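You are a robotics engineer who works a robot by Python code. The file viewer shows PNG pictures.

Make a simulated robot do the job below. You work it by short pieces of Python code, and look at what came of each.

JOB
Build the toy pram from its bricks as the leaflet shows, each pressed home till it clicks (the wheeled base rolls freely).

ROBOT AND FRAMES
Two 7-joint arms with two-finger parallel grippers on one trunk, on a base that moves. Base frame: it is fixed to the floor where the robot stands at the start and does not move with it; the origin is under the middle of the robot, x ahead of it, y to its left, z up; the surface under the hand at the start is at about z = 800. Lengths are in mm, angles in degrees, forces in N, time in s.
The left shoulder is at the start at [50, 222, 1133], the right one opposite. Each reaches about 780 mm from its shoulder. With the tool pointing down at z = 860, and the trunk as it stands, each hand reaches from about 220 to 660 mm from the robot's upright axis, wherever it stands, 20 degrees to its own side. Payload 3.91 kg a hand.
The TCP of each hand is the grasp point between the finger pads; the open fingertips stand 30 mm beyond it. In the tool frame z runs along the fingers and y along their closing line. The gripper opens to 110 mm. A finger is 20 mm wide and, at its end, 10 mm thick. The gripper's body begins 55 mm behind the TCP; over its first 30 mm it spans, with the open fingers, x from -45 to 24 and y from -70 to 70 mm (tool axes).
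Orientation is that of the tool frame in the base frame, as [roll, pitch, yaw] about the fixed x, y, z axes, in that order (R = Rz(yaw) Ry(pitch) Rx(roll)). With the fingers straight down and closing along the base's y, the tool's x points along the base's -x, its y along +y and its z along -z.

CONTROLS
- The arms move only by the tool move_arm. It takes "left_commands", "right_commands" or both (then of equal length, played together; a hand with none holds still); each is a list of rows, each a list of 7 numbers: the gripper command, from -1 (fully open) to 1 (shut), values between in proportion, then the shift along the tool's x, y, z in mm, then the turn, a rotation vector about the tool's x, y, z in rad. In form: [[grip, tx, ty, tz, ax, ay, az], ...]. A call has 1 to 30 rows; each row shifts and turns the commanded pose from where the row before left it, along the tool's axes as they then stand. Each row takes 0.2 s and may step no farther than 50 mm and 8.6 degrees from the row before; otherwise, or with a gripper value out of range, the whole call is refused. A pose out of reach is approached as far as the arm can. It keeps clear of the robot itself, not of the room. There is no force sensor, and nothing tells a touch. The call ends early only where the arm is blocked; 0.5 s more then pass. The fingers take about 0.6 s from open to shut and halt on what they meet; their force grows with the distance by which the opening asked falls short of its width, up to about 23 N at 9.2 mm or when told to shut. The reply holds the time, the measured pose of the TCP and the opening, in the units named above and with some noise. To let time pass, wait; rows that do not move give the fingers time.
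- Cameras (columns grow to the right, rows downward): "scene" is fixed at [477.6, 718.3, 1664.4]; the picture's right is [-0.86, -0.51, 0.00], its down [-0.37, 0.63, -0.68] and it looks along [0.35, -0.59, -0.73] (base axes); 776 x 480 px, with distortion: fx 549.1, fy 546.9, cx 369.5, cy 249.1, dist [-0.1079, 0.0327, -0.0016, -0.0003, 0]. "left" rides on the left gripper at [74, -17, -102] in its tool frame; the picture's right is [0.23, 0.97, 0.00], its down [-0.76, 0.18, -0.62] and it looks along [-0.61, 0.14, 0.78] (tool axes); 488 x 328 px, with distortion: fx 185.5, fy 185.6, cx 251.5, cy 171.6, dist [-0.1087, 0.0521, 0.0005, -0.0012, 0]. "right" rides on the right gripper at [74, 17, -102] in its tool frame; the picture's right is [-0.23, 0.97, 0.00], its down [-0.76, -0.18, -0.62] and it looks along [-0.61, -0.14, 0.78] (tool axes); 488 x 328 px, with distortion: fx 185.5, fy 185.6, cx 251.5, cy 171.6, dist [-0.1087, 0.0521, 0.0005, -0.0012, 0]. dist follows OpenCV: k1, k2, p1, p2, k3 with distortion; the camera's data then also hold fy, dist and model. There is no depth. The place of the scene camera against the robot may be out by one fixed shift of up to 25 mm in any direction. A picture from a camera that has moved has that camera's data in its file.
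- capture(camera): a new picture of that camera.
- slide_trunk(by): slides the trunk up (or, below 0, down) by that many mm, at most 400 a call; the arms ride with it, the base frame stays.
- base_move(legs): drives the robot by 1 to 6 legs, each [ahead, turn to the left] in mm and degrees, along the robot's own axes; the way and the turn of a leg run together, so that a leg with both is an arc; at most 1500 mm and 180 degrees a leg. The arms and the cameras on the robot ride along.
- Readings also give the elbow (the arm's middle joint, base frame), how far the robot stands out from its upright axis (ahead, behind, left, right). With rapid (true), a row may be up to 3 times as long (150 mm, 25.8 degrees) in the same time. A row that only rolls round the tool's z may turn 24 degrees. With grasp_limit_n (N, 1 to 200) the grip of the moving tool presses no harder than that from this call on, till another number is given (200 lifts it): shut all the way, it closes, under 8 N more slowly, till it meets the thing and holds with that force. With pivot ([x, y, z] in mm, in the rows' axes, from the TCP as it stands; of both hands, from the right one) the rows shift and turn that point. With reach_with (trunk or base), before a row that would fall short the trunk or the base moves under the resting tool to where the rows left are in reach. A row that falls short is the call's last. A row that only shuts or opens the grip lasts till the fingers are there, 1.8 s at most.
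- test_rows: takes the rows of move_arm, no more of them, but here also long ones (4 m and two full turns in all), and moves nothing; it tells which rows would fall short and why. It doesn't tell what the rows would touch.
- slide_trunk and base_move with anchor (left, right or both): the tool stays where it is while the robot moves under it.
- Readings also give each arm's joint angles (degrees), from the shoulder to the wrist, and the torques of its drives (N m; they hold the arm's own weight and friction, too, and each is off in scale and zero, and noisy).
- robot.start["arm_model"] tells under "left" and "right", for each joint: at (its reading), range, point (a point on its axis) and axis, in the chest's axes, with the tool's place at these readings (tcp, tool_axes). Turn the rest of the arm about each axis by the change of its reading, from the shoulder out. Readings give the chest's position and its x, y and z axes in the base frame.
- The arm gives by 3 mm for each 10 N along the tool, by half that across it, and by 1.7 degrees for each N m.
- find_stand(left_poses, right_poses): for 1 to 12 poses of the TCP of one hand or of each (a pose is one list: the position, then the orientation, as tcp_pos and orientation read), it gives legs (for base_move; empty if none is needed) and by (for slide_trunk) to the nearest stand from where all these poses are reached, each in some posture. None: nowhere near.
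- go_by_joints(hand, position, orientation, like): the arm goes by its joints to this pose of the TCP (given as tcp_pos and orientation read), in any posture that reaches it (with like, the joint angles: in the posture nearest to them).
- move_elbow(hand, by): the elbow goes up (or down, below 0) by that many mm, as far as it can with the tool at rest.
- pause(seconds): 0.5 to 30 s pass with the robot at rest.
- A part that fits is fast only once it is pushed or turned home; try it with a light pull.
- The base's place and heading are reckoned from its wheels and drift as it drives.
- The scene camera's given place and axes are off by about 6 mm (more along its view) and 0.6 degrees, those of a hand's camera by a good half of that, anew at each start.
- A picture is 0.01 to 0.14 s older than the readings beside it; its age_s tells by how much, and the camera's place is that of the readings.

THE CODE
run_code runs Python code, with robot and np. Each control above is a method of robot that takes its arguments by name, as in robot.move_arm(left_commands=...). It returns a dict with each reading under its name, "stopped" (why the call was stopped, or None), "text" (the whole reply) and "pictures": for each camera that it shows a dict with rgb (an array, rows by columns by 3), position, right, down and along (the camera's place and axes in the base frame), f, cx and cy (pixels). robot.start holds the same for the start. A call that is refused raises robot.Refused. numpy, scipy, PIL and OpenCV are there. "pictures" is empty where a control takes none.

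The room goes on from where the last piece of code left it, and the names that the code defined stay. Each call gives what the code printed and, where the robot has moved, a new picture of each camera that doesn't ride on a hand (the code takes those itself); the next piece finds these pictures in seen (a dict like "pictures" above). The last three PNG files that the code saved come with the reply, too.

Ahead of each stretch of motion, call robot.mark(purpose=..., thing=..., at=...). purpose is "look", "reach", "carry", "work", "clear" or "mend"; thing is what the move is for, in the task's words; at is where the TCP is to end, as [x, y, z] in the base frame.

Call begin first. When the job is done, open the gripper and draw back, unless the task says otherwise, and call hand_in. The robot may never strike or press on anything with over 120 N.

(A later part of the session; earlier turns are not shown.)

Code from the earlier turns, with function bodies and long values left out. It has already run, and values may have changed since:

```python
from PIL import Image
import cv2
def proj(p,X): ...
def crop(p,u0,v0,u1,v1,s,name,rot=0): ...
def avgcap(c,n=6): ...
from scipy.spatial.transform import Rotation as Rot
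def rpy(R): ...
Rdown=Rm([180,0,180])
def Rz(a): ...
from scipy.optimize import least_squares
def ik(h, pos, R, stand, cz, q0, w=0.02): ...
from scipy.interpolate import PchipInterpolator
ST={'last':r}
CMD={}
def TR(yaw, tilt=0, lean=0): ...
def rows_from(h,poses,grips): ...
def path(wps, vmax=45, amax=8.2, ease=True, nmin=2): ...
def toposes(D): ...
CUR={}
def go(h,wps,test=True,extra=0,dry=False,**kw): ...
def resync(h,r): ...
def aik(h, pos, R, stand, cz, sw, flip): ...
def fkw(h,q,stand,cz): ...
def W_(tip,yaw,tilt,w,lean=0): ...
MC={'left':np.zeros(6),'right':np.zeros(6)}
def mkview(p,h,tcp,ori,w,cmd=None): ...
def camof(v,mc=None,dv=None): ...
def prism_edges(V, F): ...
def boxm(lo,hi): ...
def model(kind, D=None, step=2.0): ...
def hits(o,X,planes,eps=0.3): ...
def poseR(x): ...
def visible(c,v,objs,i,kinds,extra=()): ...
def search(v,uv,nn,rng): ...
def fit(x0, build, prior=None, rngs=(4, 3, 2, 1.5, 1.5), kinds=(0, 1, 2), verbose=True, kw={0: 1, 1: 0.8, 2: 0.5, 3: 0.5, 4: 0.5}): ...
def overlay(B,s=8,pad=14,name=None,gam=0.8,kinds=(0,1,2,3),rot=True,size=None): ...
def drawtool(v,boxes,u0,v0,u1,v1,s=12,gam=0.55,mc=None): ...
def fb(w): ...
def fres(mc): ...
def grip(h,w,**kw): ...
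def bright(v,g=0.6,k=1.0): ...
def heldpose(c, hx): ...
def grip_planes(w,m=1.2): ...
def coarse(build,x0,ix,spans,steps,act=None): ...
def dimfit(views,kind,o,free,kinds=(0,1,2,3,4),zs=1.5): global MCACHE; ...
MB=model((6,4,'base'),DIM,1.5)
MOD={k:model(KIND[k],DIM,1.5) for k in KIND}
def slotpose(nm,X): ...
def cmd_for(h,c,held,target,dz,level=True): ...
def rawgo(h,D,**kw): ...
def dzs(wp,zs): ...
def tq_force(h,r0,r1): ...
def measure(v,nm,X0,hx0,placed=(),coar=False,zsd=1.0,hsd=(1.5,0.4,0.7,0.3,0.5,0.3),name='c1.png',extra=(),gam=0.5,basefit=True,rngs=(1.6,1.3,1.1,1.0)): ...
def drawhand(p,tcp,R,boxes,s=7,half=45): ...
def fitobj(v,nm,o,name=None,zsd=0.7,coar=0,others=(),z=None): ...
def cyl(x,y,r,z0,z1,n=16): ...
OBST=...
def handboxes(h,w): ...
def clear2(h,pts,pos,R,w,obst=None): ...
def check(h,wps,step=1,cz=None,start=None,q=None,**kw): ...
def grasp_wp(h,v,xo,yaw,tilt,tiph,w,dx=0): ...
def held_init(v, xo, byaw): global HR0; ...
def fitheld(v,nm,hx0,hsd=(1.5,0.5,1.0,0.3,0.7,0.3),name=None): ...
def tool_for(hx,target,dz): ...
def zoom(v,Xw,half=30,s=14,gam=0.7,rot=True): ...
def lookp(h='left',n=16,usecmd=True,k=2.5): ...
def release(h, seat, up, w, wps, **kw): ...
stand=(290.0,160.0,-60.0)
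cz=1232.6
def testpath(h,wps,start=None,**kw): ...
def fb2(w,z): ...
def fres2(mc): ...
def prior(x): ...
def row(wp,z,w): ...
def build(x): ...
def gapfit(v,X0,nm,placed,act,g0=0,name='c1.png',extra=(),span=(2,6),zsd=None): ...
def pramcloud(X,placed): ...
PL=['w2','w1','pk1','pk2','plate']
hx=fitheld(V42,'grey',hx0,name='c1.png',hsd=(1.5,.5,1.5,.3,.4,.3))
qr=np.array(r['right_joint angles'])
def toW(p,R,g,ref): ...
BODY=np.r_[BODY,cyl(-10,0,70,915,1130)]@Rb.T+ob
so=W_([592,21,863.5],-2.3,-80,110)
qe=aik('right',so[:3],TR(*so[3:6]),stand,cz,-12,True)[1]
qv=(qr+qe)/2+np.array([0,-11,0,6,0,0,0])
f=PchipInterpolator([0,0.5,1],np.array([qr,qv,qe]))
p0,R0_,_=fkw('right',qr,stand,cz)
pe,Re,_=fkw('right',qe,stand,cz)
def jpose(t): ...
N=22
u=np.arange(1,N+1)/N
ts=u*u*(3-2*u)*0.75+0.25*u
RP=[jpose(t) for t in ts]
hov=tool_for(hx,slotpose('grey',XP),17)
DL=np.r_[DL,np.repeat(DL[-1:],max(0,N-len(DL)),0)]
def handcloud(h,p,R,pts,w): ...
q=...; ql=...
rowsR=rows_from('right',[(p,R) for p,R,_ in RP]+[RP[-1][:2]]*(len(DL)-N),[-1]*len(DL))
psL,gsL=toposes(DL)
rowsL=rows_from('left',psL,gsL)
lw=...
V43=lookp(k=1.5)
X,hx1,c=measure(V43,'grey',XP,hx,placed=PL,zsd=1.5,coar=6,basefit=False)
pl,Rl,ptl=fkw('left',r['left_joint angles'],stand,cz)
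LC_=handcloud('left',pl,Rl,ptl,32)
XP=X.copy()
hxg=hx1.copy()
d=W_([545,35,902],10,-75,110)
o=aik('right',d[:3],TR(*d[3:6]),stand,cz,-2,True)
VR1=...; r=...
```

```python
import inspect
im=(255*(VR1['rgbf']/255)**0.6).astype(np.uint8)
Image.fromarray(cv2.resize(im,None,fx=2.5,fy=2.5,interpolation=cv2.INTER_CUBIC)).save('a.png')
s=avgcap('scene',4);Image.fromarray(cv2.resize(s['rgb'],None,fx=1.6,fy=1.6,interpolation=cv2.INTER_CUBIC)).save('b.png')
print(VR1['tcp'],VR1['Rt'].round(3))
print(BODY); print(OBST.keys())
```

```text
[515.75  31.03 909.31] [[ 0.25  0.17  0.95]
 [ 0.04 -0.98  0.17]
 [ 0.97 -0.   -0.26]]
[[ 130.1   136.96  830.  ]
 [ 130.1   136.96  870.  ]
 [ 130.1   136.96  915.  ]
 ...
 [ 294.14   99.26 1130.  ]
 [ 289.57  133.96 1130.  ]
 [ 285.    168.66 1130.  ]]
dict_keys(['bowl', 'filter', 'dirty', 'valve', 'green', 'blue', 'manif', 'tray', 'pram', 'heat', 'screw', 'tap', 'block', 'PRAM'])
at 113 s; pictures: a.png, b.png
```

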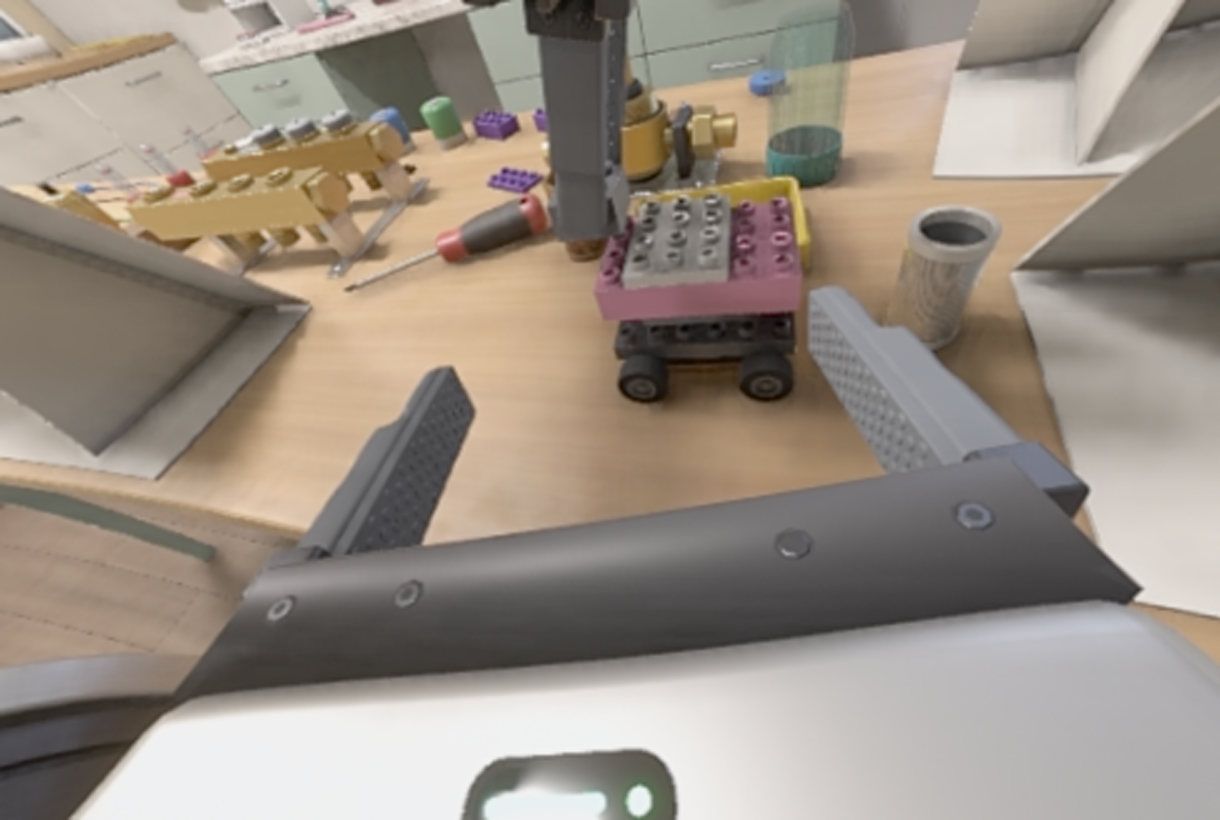

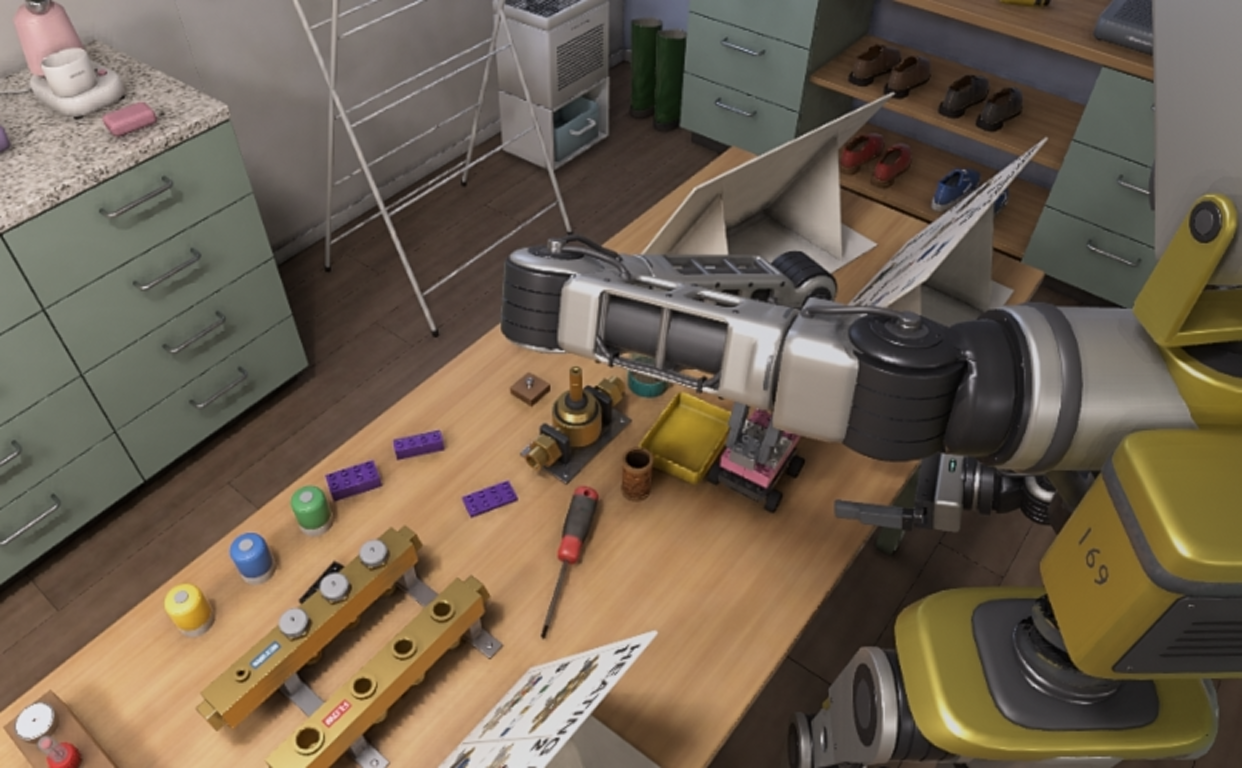

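```python
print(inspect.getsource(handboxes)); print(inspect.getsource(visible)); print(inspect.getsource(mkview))
XR,_,cR=measure(VR1,None,XP,np.zeros(6),placed=PL,coar=4,zsd=3,basefit=False,name=None)
def bR(x,v=VR1): return [(v,camof(v),[(MB,x[:3]-[0,0,10],Rz(x[3]))]+[(MOD[p],)+slotpose(p,x) for p in PL],list(range(1,6)),())]
overlay(bR(XR),size=1000,name='a.png',kinds=(0,1,2,4),gam=0.6,rot=False,pad=25)
im=drawtool(VR1,handboxes('right',110)[:4],90,90,460,250,s=4)
Image.fromarray(np.ascontiguousarray(im[::-1,::-1])).save('b.png')
```

```text
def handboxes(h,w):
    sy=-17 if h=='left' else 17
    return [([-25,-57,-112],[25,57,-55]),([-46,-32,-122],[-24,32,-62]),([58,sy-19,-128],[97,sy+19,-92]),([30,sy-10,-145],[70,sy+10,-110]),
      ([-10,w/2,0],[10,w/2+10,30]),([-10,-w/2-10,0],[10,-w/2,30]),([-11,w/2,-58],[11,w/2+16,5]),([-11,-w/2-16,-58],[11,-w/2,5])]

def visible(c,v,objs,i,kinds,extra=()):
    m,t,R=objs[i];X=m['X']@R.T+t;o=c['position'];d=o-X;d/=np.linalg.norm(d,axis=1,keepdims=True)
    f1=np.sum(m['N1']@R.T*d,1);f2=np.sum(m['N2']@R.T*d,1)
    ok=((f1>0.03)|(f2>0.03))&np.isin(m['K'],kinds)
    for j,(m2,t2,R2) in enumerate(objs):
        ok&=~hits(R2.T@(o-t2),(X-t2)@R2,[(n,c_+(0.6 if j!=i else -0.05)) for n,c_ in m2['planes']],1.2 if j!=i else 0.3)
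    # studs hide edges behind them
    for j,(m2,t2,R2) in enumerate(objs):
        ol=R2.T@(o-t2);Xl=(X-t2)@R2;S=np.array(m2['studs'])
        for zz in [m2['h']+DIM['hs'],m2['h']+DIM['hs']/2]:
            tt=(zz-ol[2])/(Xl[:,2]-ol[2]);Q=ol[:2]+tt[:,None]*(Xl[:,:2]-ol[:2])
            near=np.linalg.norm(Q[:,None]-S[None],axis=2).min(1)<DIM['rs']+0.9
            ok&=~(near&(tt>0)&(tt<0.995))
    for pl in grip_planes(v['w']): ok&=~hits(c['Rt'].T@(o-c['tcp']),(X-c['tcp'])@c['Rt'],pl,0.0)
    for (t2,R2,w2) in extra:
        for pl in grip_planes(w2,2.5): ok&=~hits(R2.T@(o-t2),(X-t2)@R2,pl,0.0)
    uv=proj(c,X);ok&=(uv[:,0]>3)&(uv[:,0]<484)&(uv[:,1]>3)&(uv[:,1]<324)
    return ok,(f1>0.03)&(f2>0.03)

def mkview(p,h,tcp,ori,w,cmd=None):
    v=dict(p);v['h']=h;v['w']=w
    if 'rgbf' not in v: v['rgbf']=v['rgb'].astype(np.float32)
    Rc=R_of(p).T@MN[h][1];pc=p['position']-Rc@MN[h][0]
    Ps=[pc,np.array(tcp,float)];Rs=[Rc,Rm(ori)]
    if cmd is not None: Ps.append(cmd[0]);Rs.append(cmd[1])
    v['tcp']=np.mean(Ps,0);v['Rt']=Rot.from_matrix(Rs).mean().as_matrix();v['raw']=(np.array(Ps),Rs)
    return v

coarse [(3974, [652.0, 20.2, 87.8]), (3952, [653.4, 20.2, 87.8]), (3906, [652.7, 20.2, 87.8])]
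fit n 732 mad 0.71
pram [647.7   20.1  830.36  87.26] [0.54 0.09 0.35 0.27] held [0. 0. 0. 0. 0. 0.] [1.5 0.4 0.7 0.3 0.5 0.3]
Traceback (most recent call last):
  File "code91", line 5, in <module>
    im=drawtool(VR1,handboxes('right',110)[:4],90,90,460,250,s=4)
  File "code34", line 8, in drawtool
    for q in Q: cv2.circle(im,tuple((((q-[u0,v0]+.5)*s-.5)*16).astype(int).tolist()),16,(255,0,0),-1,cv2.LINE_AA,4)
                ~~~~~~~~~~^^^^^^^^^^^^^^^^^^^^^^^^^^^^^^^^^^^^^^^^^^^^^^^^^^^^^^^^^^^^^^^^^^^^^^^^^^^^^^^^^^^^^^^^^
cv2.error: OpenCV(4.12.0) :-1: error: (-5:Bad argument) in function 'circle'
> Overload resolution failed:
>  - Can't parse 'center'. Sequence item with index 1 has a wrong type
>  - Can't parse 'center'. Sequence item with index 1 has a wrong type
at 113 s; pictures: a.png
```

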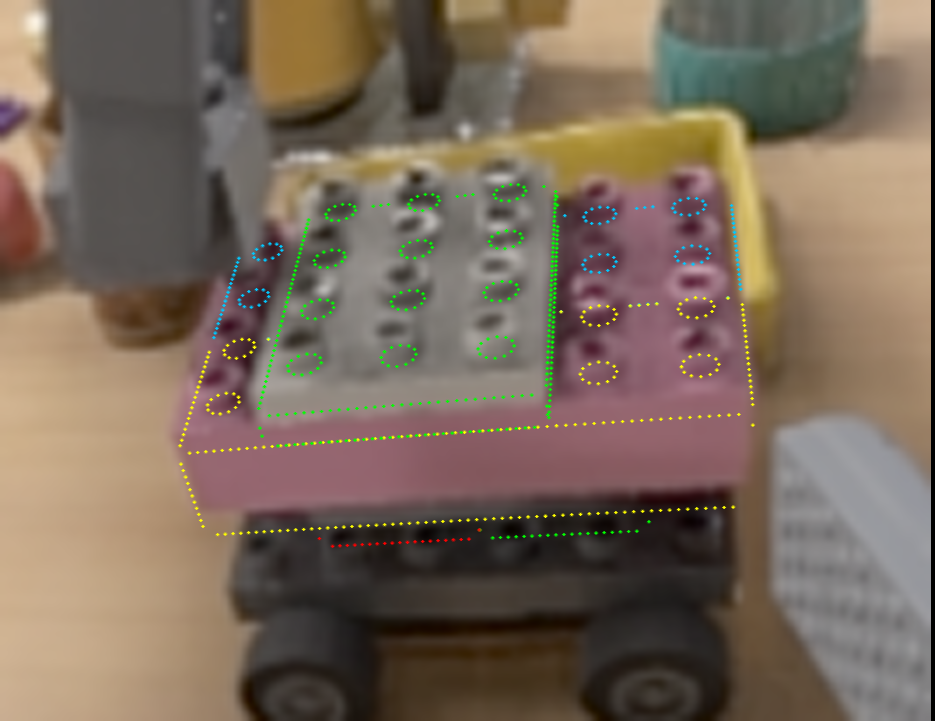

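```python
x0=coarse(bR,np.array(XP),[0,1,2],[5,4,6],[1,1,1])
XR,sd=fit(x0,bR,None,rngs=(1.6,1.3,1.1,1.0));print(XR,sd)
overlay(bR(XR),size=1000,name='a.png',kinds=(0,1,2,4),gam=0.6,rot=False,pad=25)
def drawtool2(v,boxes,u0,v0,u1,v1,s=12,gam=0.55,mc=None):
    c=camof(v,mc);im=cv2.resize((255*(v['rgbf'][v0:v1,u0:u1]/255)**gam).astype(np.uint8),None,fx=s,fy=s,interpolation=cv2.INTER_CUBIC)
    for lo,hi in boxes:
        for a,b,_,_ in boxm(lo,hi)[0]:
            Q=proj(c,c['tcp']+np.linspace(a,b,14)@c['Rt'].T)
            for q in Q:
                if abs(q).max()<2000: cv2.circle(im,tuple((((q-[u0,v0]+.5)*s-.5)*16).astype(int).tolist()),16,(255,0,0),-1,cv2.LINE_AA,4)
    return im
w=VR1['w'];print(w)
im1=drawtool2(VR1,handboxes('right',w)[4:6],110,130,210,230,s=7)
im2=drawtool2(VR1,handboxes('right',w)[4:6],305,100,405,200,s=7)
Image.fromarray(np.hstack([im1,im2])).save('b.png')
```

```text
coarse [(6633, [649.4, 20.1, 834.3]), (6212, [648.4, 20.1, 834.3]), (6160, [650.4, 20.1, 833.3])]
fit n 970 mad 0.5
[647.84  20.3  835.15  87.73] [0.39 0.09 0.27 0.21]
110.0
at 113 s; pictures: a.png, b.png
```

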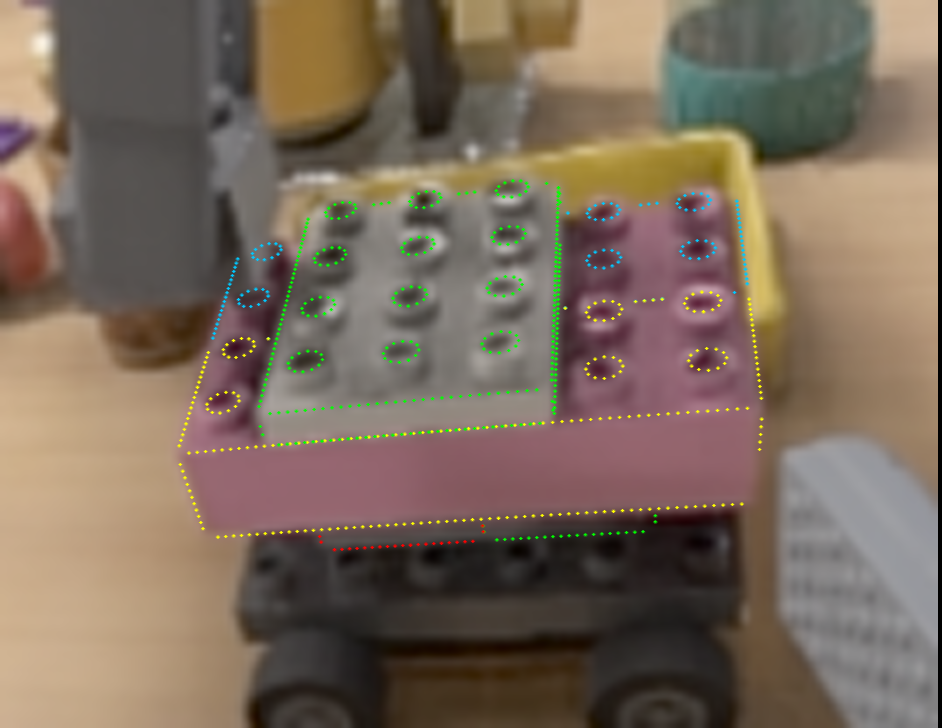

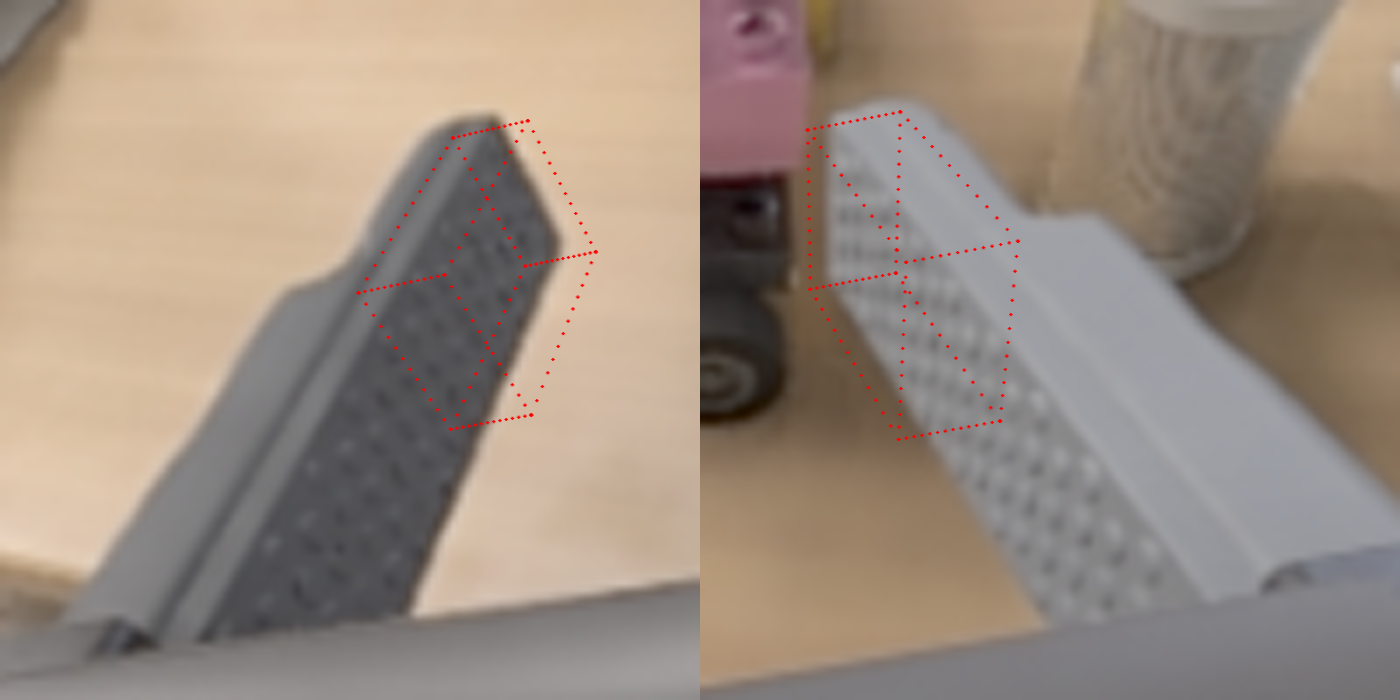

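```python
fc=np.array([[10,-55,30],[-10,-55,30],[10,55,30],[-10,55,30]],float)
c0=camof(VR1,np.zeros(6));print(proj(c0,c0['tcp']+fc@c0['Rt'].T))
obsF=np.array([[180.6,146.3],[189.6,164.6],[323.0,116.7],[323.0,138.4]])
pp=np.array([[a,b,z] for a in(-48,48) for b in(-32,32) for z in (21,40)],float)
obsP=proj(c0,XR[:3]+pp@Rz(XR[3]).T)
def res(x):
    c=camof(VR1,x[:6]);f=fc.copy();f[:,1]+=np.sign(f[:,1])*x[10];f[:,2]+=x[11]
    X=XP+x[6:10]
    return np.r_[(proj(c,c['tcp']+f@c['Rt'].T)-obsF).ravel()/0.6,(proj(c,X[:3]+pp@Rz(X[3]).T)-obsP).ravel()/0.4,x[:3]/4,x[3:6]/0.4,x[6:9]/2.0,x[9]/0.7,x[10]/0.5,x[11]/1.5]
s=least_squares(res,np.zeros(12));print(s.x.round(2),s.fun.round(1))
MC['right']=s.x[:6].copy()
XR,sd=fit(XP+s.x[6:10],bR,None,rngs=(1.6,1.3,1.1,1.0));print(XR,sd)
im1=drawtool2(VR1,handboxes('right',w)[4:6],110,130,210,230,s=7)
im2=drawtool2(VR1,handboxes('right',w)[4:6],305,100,405,200,s=7)
Image.fromarray(np.hstack([im1,im2])).save('b.png')
print(CMD['right'],VR1['raw'][0])
```

```text
[[184.9  146.75]
 [194.61 165.48]
 [319.89 118.08]
 [320.26 140.82]]
[-3.74  0.11  4.51  0.1  -0.13 -0.1   0.65 -1.11  1.5   0.07  0.66 -0.66] [-0.7 -0.9  1.6  1.1 -0.4 -1.9 -0.2  1.8 -0.1 -0.  -0.1  0.1 -0.1  0.1  0.   0.2 -0.1 -0.2 -0.  -0.1  0.1 -0.   0.1  0.  -0.9  0.   1.1  0.2 -0.3 -0.3  0.3
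 -0.6  0.8  0.1  1.3 -0.4]
fit n 976 mad 0.49
[650.98  21.01 829.9   87.86] [0.38 0.09 0.26 0.21]
(array([514.7,  30.9, 909.5]), array([[ 0.25,  0.18,  0.95],
       [ 0.04, -0.98,  0.17],
       [ 0.97, -0.  , -0.26]])) [[517.85  31.29 908.92]
 [514.7   30.9  909.5 ]
 [514.7   30.9  909.5 ]]
at 113 s; pictures: b.png
```

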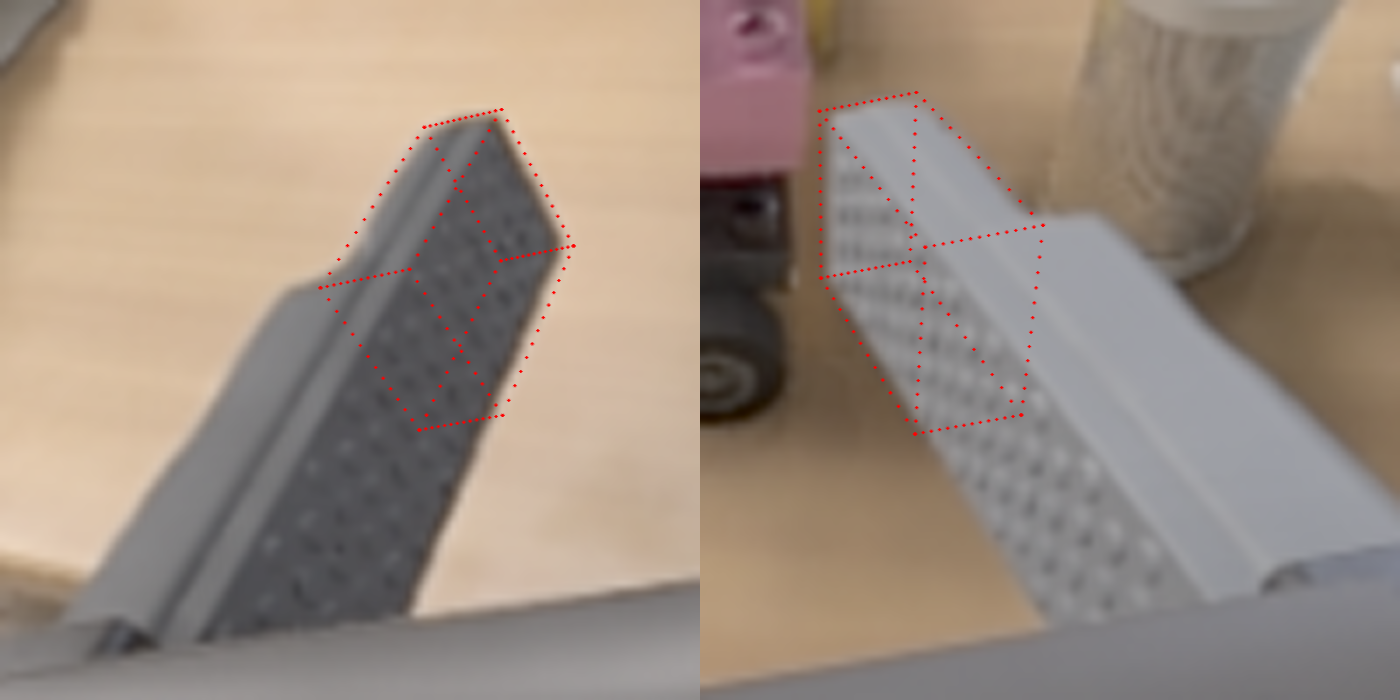

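```python
OBST['PRAM']=pramcloud(XP,PL)
wps=[W_([575,25,877],0.5,-79,110),W_([607,22.8,860.5],-2.15,-80,110)]
q=check('right',wps,2)
testpath('right',wps+[W_([640,21.6,854.5],-2.15,-80,110)])
```

```text
[520.  29. 903.   7. -76.] [  58.   11. -129.  114.  -48.  -54.  -75.] e 0.0 elb [ 209. -227. 1063.] [('PRAM', 66), ('filter', 105)]
[564.  24. 872.  -1. -80.] [  50.    4. -125.   98.  -51.  -58.  -70.] e 0.0 elb [ 230. -187. 1029.] [('PRAM', 26), ('filter', 67)]
[577.  24. 866.  -2. -80.] [  49.    2. -125.   94.  -51.  -58.  -69.] e 0.0 elb [ 238. -179. 1025.] [('PRAM', 12), ('filter', 56)]
4 every row is in reach
at 113 s; pictures: scene
```

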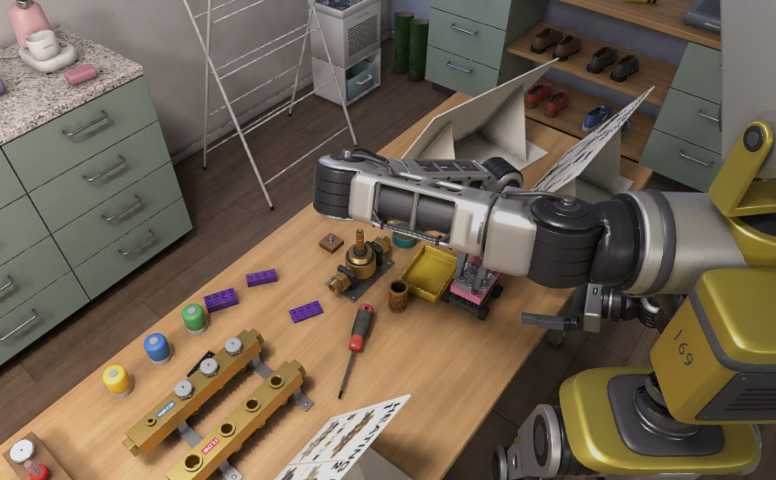

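```python
robot.mark(purpose='reach',thing='pram (to steady it)',at=[610,23,860])
r=go('right',wps,vmax=30)
print(r['right_tcp_pos'],r['right_orientation'],r['right_joint angles'],CUR['right'],r['left_tcp_pos'])
VR2=lookp('right')
x0=coarse(lambda x:bR(x,VR2),np.array(XR),[0,1,2],[3,3,3],[1,1,1])
XR2,sd=fit(x0,lambda x:bR(x,VR2),None,rngs=(1.6,1.3,1.1,1.0));print(XR2,sd)
overlay(bR(XR2,VR2),size=1100,name='a.png',kinds=(0,1,2,4),gam=0.6,rot=False,pad=45)
c=camof(VR2);print('pram in tool',(XR2[:3]+[0,0,30.5]-c['tcp'])@c['Rt'],VR2['raw'][0])
```

```text
[578.1, 22.1, 865.0] [178.9, -79.8, -0.9] [49.1, 2.0, -124.4, 94.7, -51.0, -57.1, -69.4] [np.float64(577.4765654976518), np.float64(23.908374728695986), np.float64(865.7094453300081), np.float64(-2.15), np.float64(-80.00000000000001), np.float64(0.0), np.float64(-1.0)] [651.1, 59.4, 925.9]
coarse [(8114, [651.0, 20.0, 830.9]), (7972, [652.0, 20.0, 829.9]), (7915, [652.0, 21.0, 829.9])]
fit n 946 mad 0.51
[651.38  20.5  830.32  87.66] [0.25 0.07 0.14 0.16]
pram in tool [ 8.22 -0.42 72.8 ] [[579.31  22.15 865.9 ]
 [578.1   22.1  865.  ]
 [577.48  23.91 865.71]]
at 114 s; pictures: scene, a.png
```

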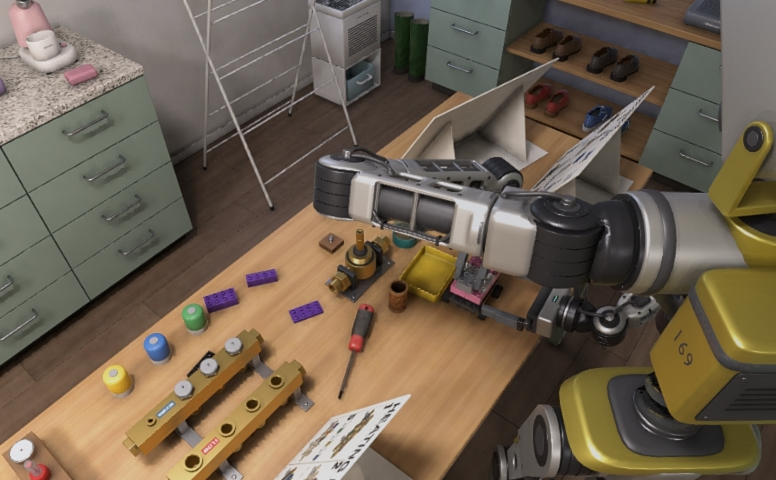

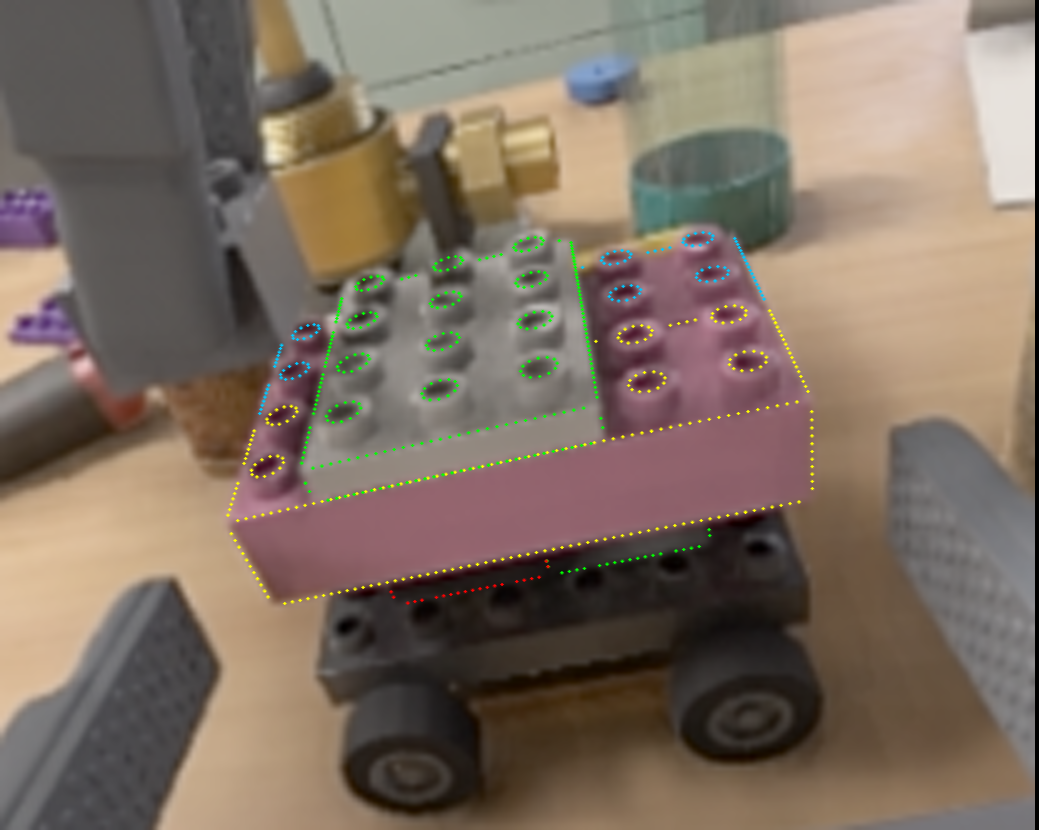

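```python
robot.mark(purpose='reach',thing='pram (to steady it)',at=[611,23,860])
HOLD=W_([640.5,21.9,855],-2.25,-80,110)
r=go('right',[HOLD],vmax=18)
VR3=lookp('right')
x0=coarse(lambda x:bR(x,VR3),np.array(XR2),[0,1,2],[2,2,2],[1,1,1])
XR3,sd=fit(x0,lambda x:bR(x,VR3),None,rngs=(1.6,1.3,1.1,1.0));print(XR3,sd)
overlay(bR(XR3,VR3),size=1100,name='a.png',kinds=(0,1,2,4),gam=0.6,rot=False,pad=45)
c=camof(VR3);print('pram in tool',(XR3[:3]+[0,0,30.5]-c['tcp'])@c['Rt'],VR3['raw'][0], 'yaw',Rot.from_matrix(c['Rt']@(Rz(180)@Rdown).T).as_euler('ZYX',degrees=True), 'y axis',c['Rt'][:,1])
```

```text
coarse [(10374, [652.4, 20.5, 829.3]), (10338, [650.4, 20.5, 830.3]), (9559, [651.4, 20.5, 829.3])]
fit n 925 mad 0.46
[651.11  20.35 830.01  87.77] [0.15 0.05 0.11 0.13]
pram in tool [ 7.25  0.48 38.24] [[612.75  21.71 860.66]
 [613.    22.6  859.5 ]
 [610.98  23.06 860.21]] yaw [ -1.47 -79.84  -0.93] y axis [-0.04 -1.    0.  ]
at 115 s; pictures: scene, a.png
```

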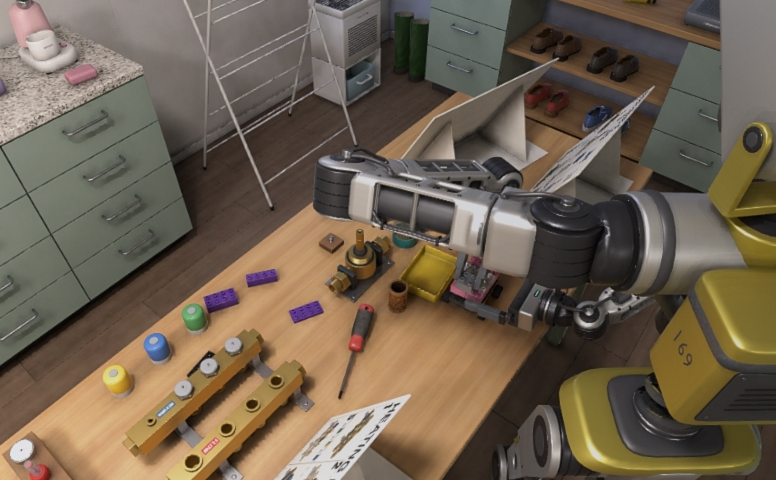

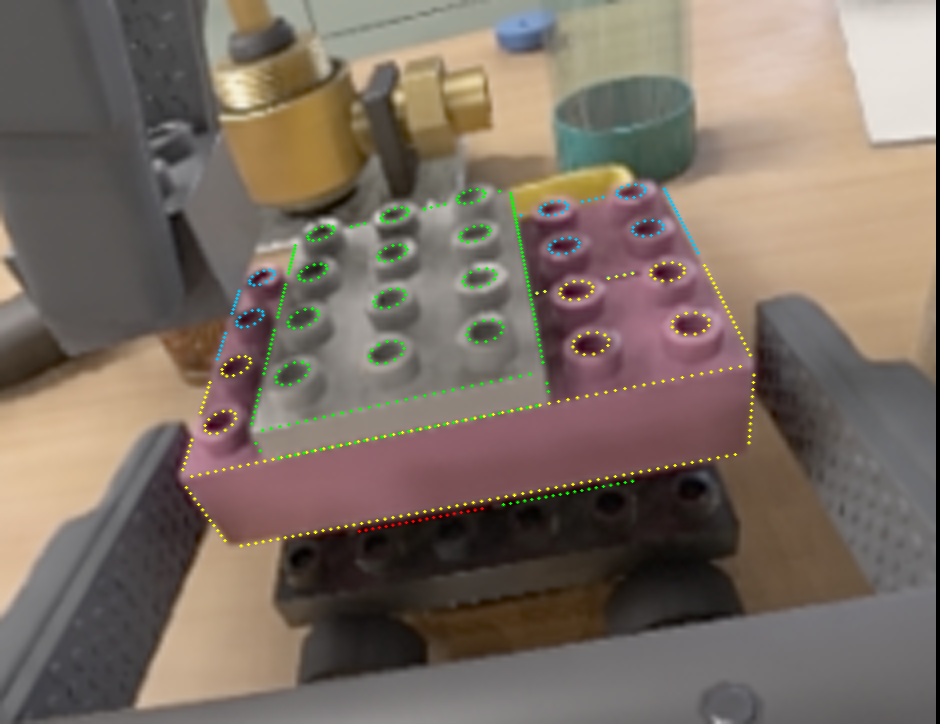

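```python
robot.mark(purpose='work',thing='pram (hold it steady)',at=[611,23,860])
r=grip('right',-1);print(r['right_grip_width'],r['right_tcp_pos'],r['right_orientation'],r['left_tcp_pos'])
VR4=lookp('right');VL=lookp('left')
XR4,sd=fit(XR3,lambda x:bR(x,VR4),None,rngs=(2,1.6,1.3,1.1,1.0));print(XR4,sd)
c=camof(VR4);print('pram in tool',(XR4[:3]+[0,0,30.5]-c['tcp'])@c['Rt'])
EXR=[(c['tcp'],c['Rt'],r['right_grip_width'])]
overlay(bR(XR4,VR4),size=1000,name='a.png',kinds=(0,1,2,4),gam=0.6,rot=False,pad=45)
X,hx,cL=measure(VL,'grey',XP,hxg,placed=PL,coar=2,basefit=False,extra=EXR,name='b.png')
wp=cmd_for('left',cL,heldpose(cL,hx),slotpose('grey',X),6.5);print(np.round(wp,2),np.round(CUR['left'],2))
```

```text
95.1 [612.8, 22.4, 859.7] [178.6, -79.8, -1.2] [651.2, 59.4, 926.2]
fit n 904 mad 0.46
[650.9   20.38 829.98  87.62] [0.17 0.05 0.11 0.13]
pram in tool [ 7.07  0.3  38.2 ]
coarse [(13909, [649.8, 21.5, 87.8]), (10975, [649.8, 20.8, 87.8]), (10854, [650.5, 21.5, 87.8])]
fit n 939 mad 0.32
pram [649.92  21.38 828.22  87.75] [0.05 0.08 0.18 0.08] held [ 0.71  0.37 42.06  0.07  0.16 -0.21] [0.35 0.16 0.53 0.28 0.41 0.27]
brick minus slot [ 0.59  0.5  17.42] rot needed [-0.03  0.2  -0.11]
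[651.75  60.12 915.37 -92.48  14.95  -0.29   1.  ] [652.21  60.6  926.29 -92.32  14.99  -0.09   1.  ]
at 116 s; pictures: scene, a.png, b.png
```

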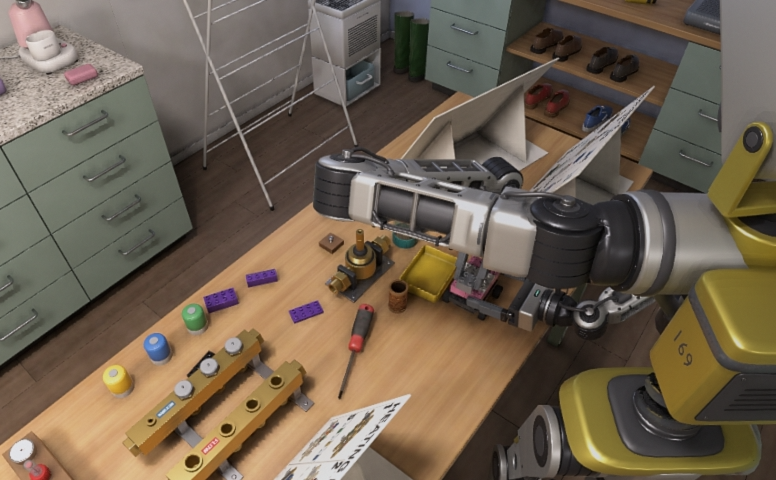

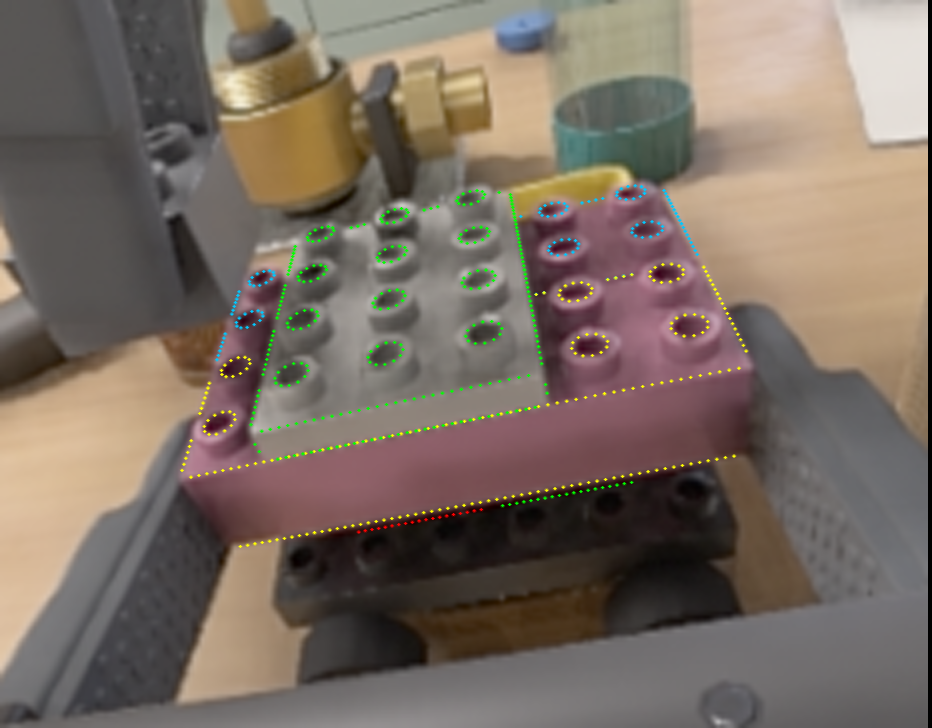

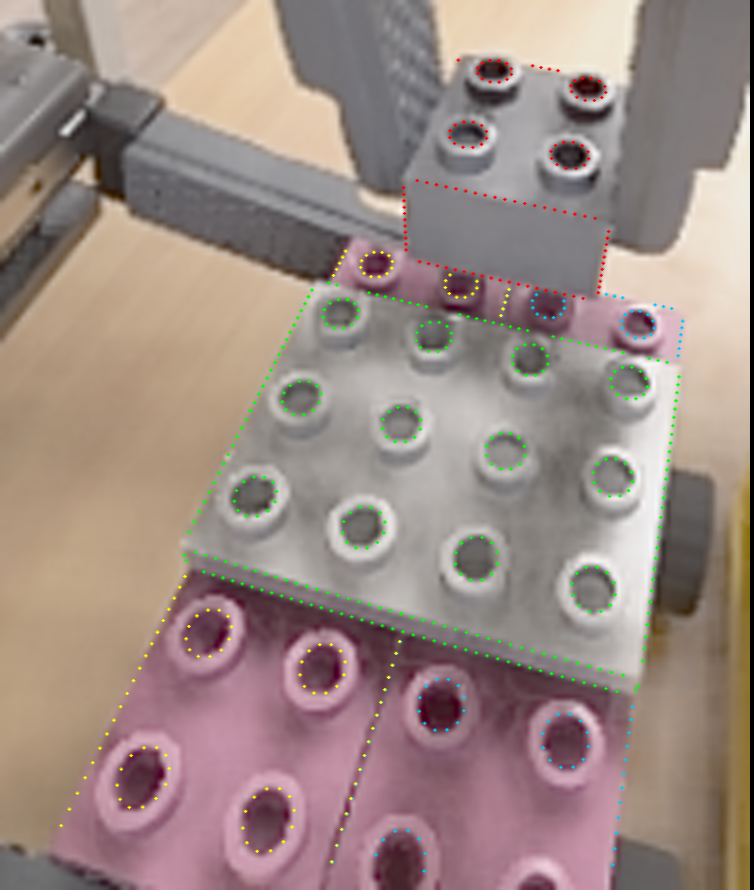

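```python
XP=X.copy();hxg=hx.copy()
robot.mark(purpose='carry',thing='grey 2x2 brick',at=[651.8,60.5,909])
wp=cmd_for('left',cL,heldpose(cL,hx),slotpose('grey',X),5.2,level=False);wp[1]+=0.8
r=rawgo('left',dzs(wp,[6,2,0]))
VL=lookp('left');VR=lookp('right')
X,hx,cL=measure(VL,'grey',XP,hxg,placed=PL,basefit=False,extra=EXR,name='b.png')
seat=cmd_for('left',cL,heldpose(cL,hx),slotpose('grey',X),0,level=False);print(np.round(seat,2),np.round(CUR['left'],2))
Image.fromarray(zoom(VR,slotpose('grey',XR4)[0]+[-16,-8,8],half=35,s=12,gam=0.55,rot=False)).save('a.png')
r0=r
```

```text
brick minus slot [ 0.59  0.5  17.42] rot needed [-0.03  0.2  -0.11]
cmd [651.6  60.9 914.1 -92.4  15.   -0.1] meas [651.3, 60.3, 914.6] [-179.8, 15.1, -92.3] w 30.7 tq [6.88, 2.31, 4.09, 1.4, 0.08, 0.18, -0.09]
fit n 882 mad 0.33
pram [650.19  21.95 828.07  87.57] [0.05 0.08 0.17 0.09] held [ 0.76  0.39 42.03  0.07  0.18 -0.24] [0.38 0.16 0.55 0.28 0.42 0.27]
brick minus slot [-0.42  0.82  5.54] rot needed [ 0.02  0.23 -0.25]
[651.98  60.07 908.52 -92.68  14.99  -0.09   1.  ] [651.6   60.9  914.06 -92.43  14.99  -0.09   1.  ]
at 117 s; pictures: scene, b.png, a.png
```

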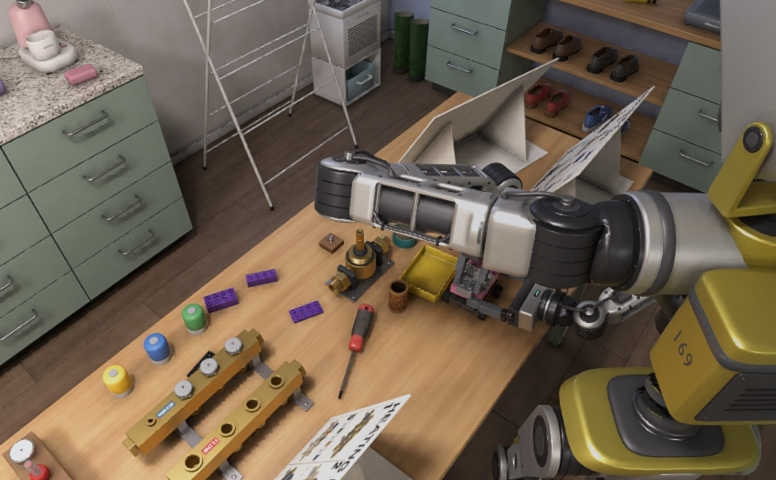

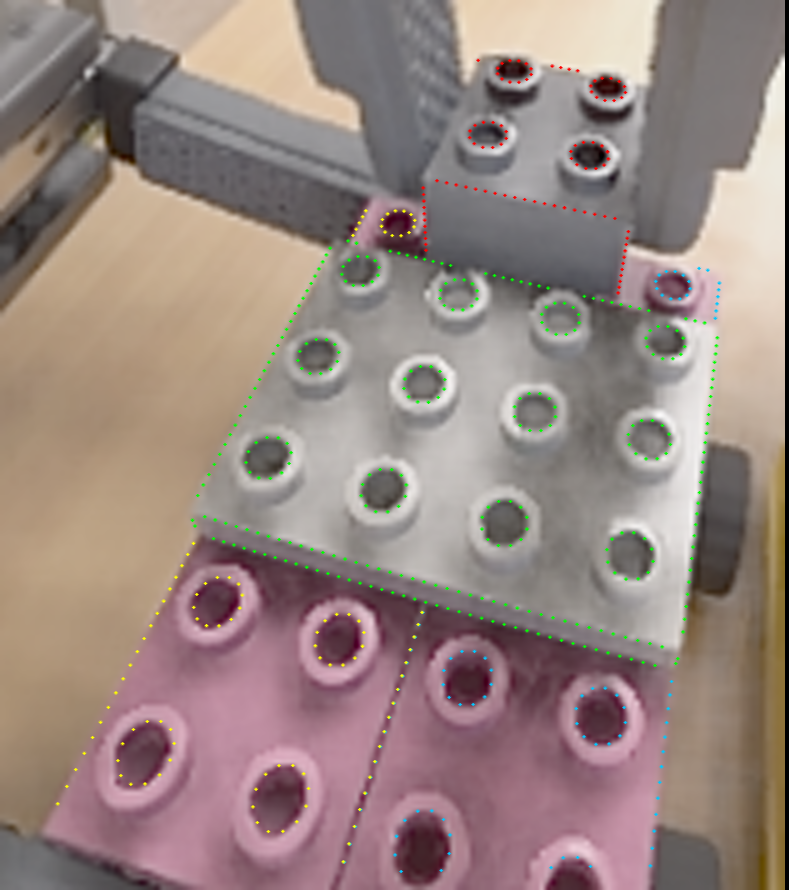

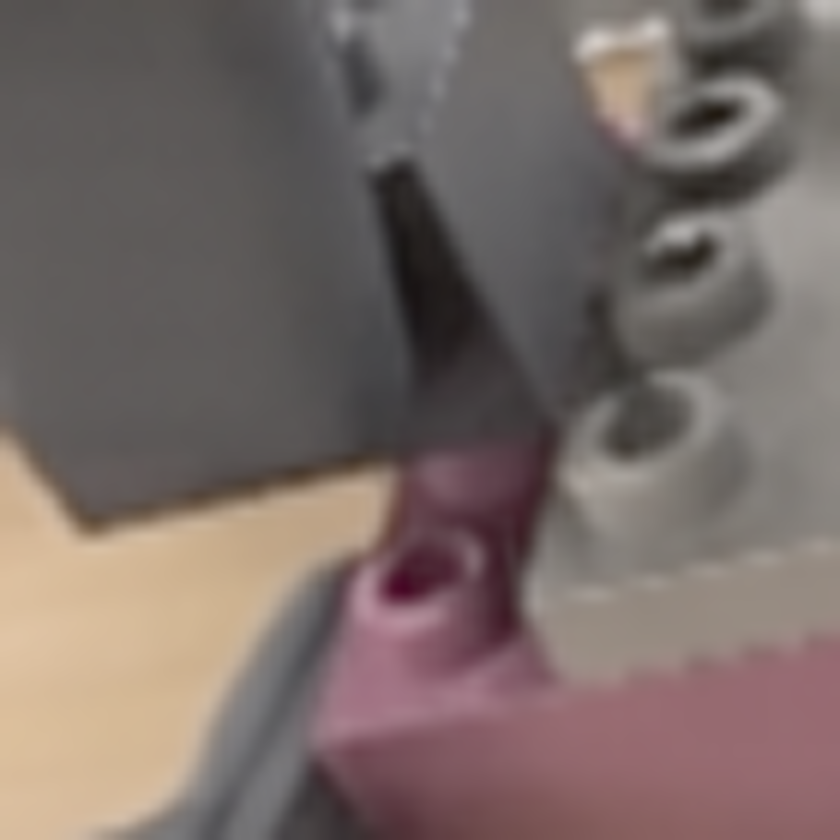

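```python
robot.mark(purpose='work',thing='grey 2x2 brick (press home)',at=[652,60.3,908.5])
def pressrows(seat,zs,ky=0.2,y0=0):
    return [[seat[0],seat[1]+y0+ky*max(0,-z),seat[2]+z]+list(seat[3:]) for z in zs]
r1=rawgo('left',pressrows(seat,[3,0,-4,-8],y0=0.25))
print('F left',tq_force('left',r0,r1).round(1),'F right',tq_force('right',r0,r1).round(1),r1['right_tcp_pos'],r1['right_orientation'])
VL=lookp('left',usecmd=False);VR=lookp('right')
xg=gapfit(VL,XP,'grey',PL,['plate','pk1','pk2'],name='b.png',extra=EXR,span=(2,3))
Image.fromarray(zoom(VR,slotpose('grey',XR4)[0]+[-16,-8,8],half=35,s=12,gam=0.55,rot=False)).save('a.png')
```

```text
cmd [652.   61.9 900.5 -92.7  15.   -0.1] meas [652.9, 59.3, 907.7] [-179.8, 15.0, -92.7] w 30.8 tq [3.45, 1.64, 0.92, -0.43, -0.5, -0.51, -0.06]
F left [ -0.   -0.5 -18. ] F right [-1.7  1.5 -0.5] [612.7, 22.3, 859.8] [176.7, -79.8, 0.6]
coarse [(14242, [650.9, 21.4, 0.0]), (13127, [650.9, 21.4, 1.5]), (12915, [650.9, 21.4, -1.5])]
fit n 854 mad 0.38
pram [651.21  20.89 828.63  87.56] gap 0.27 [0.05 0.08 0.17 0.08 0.19]
at 118 s; pictures: scene, b.png, a.png
```

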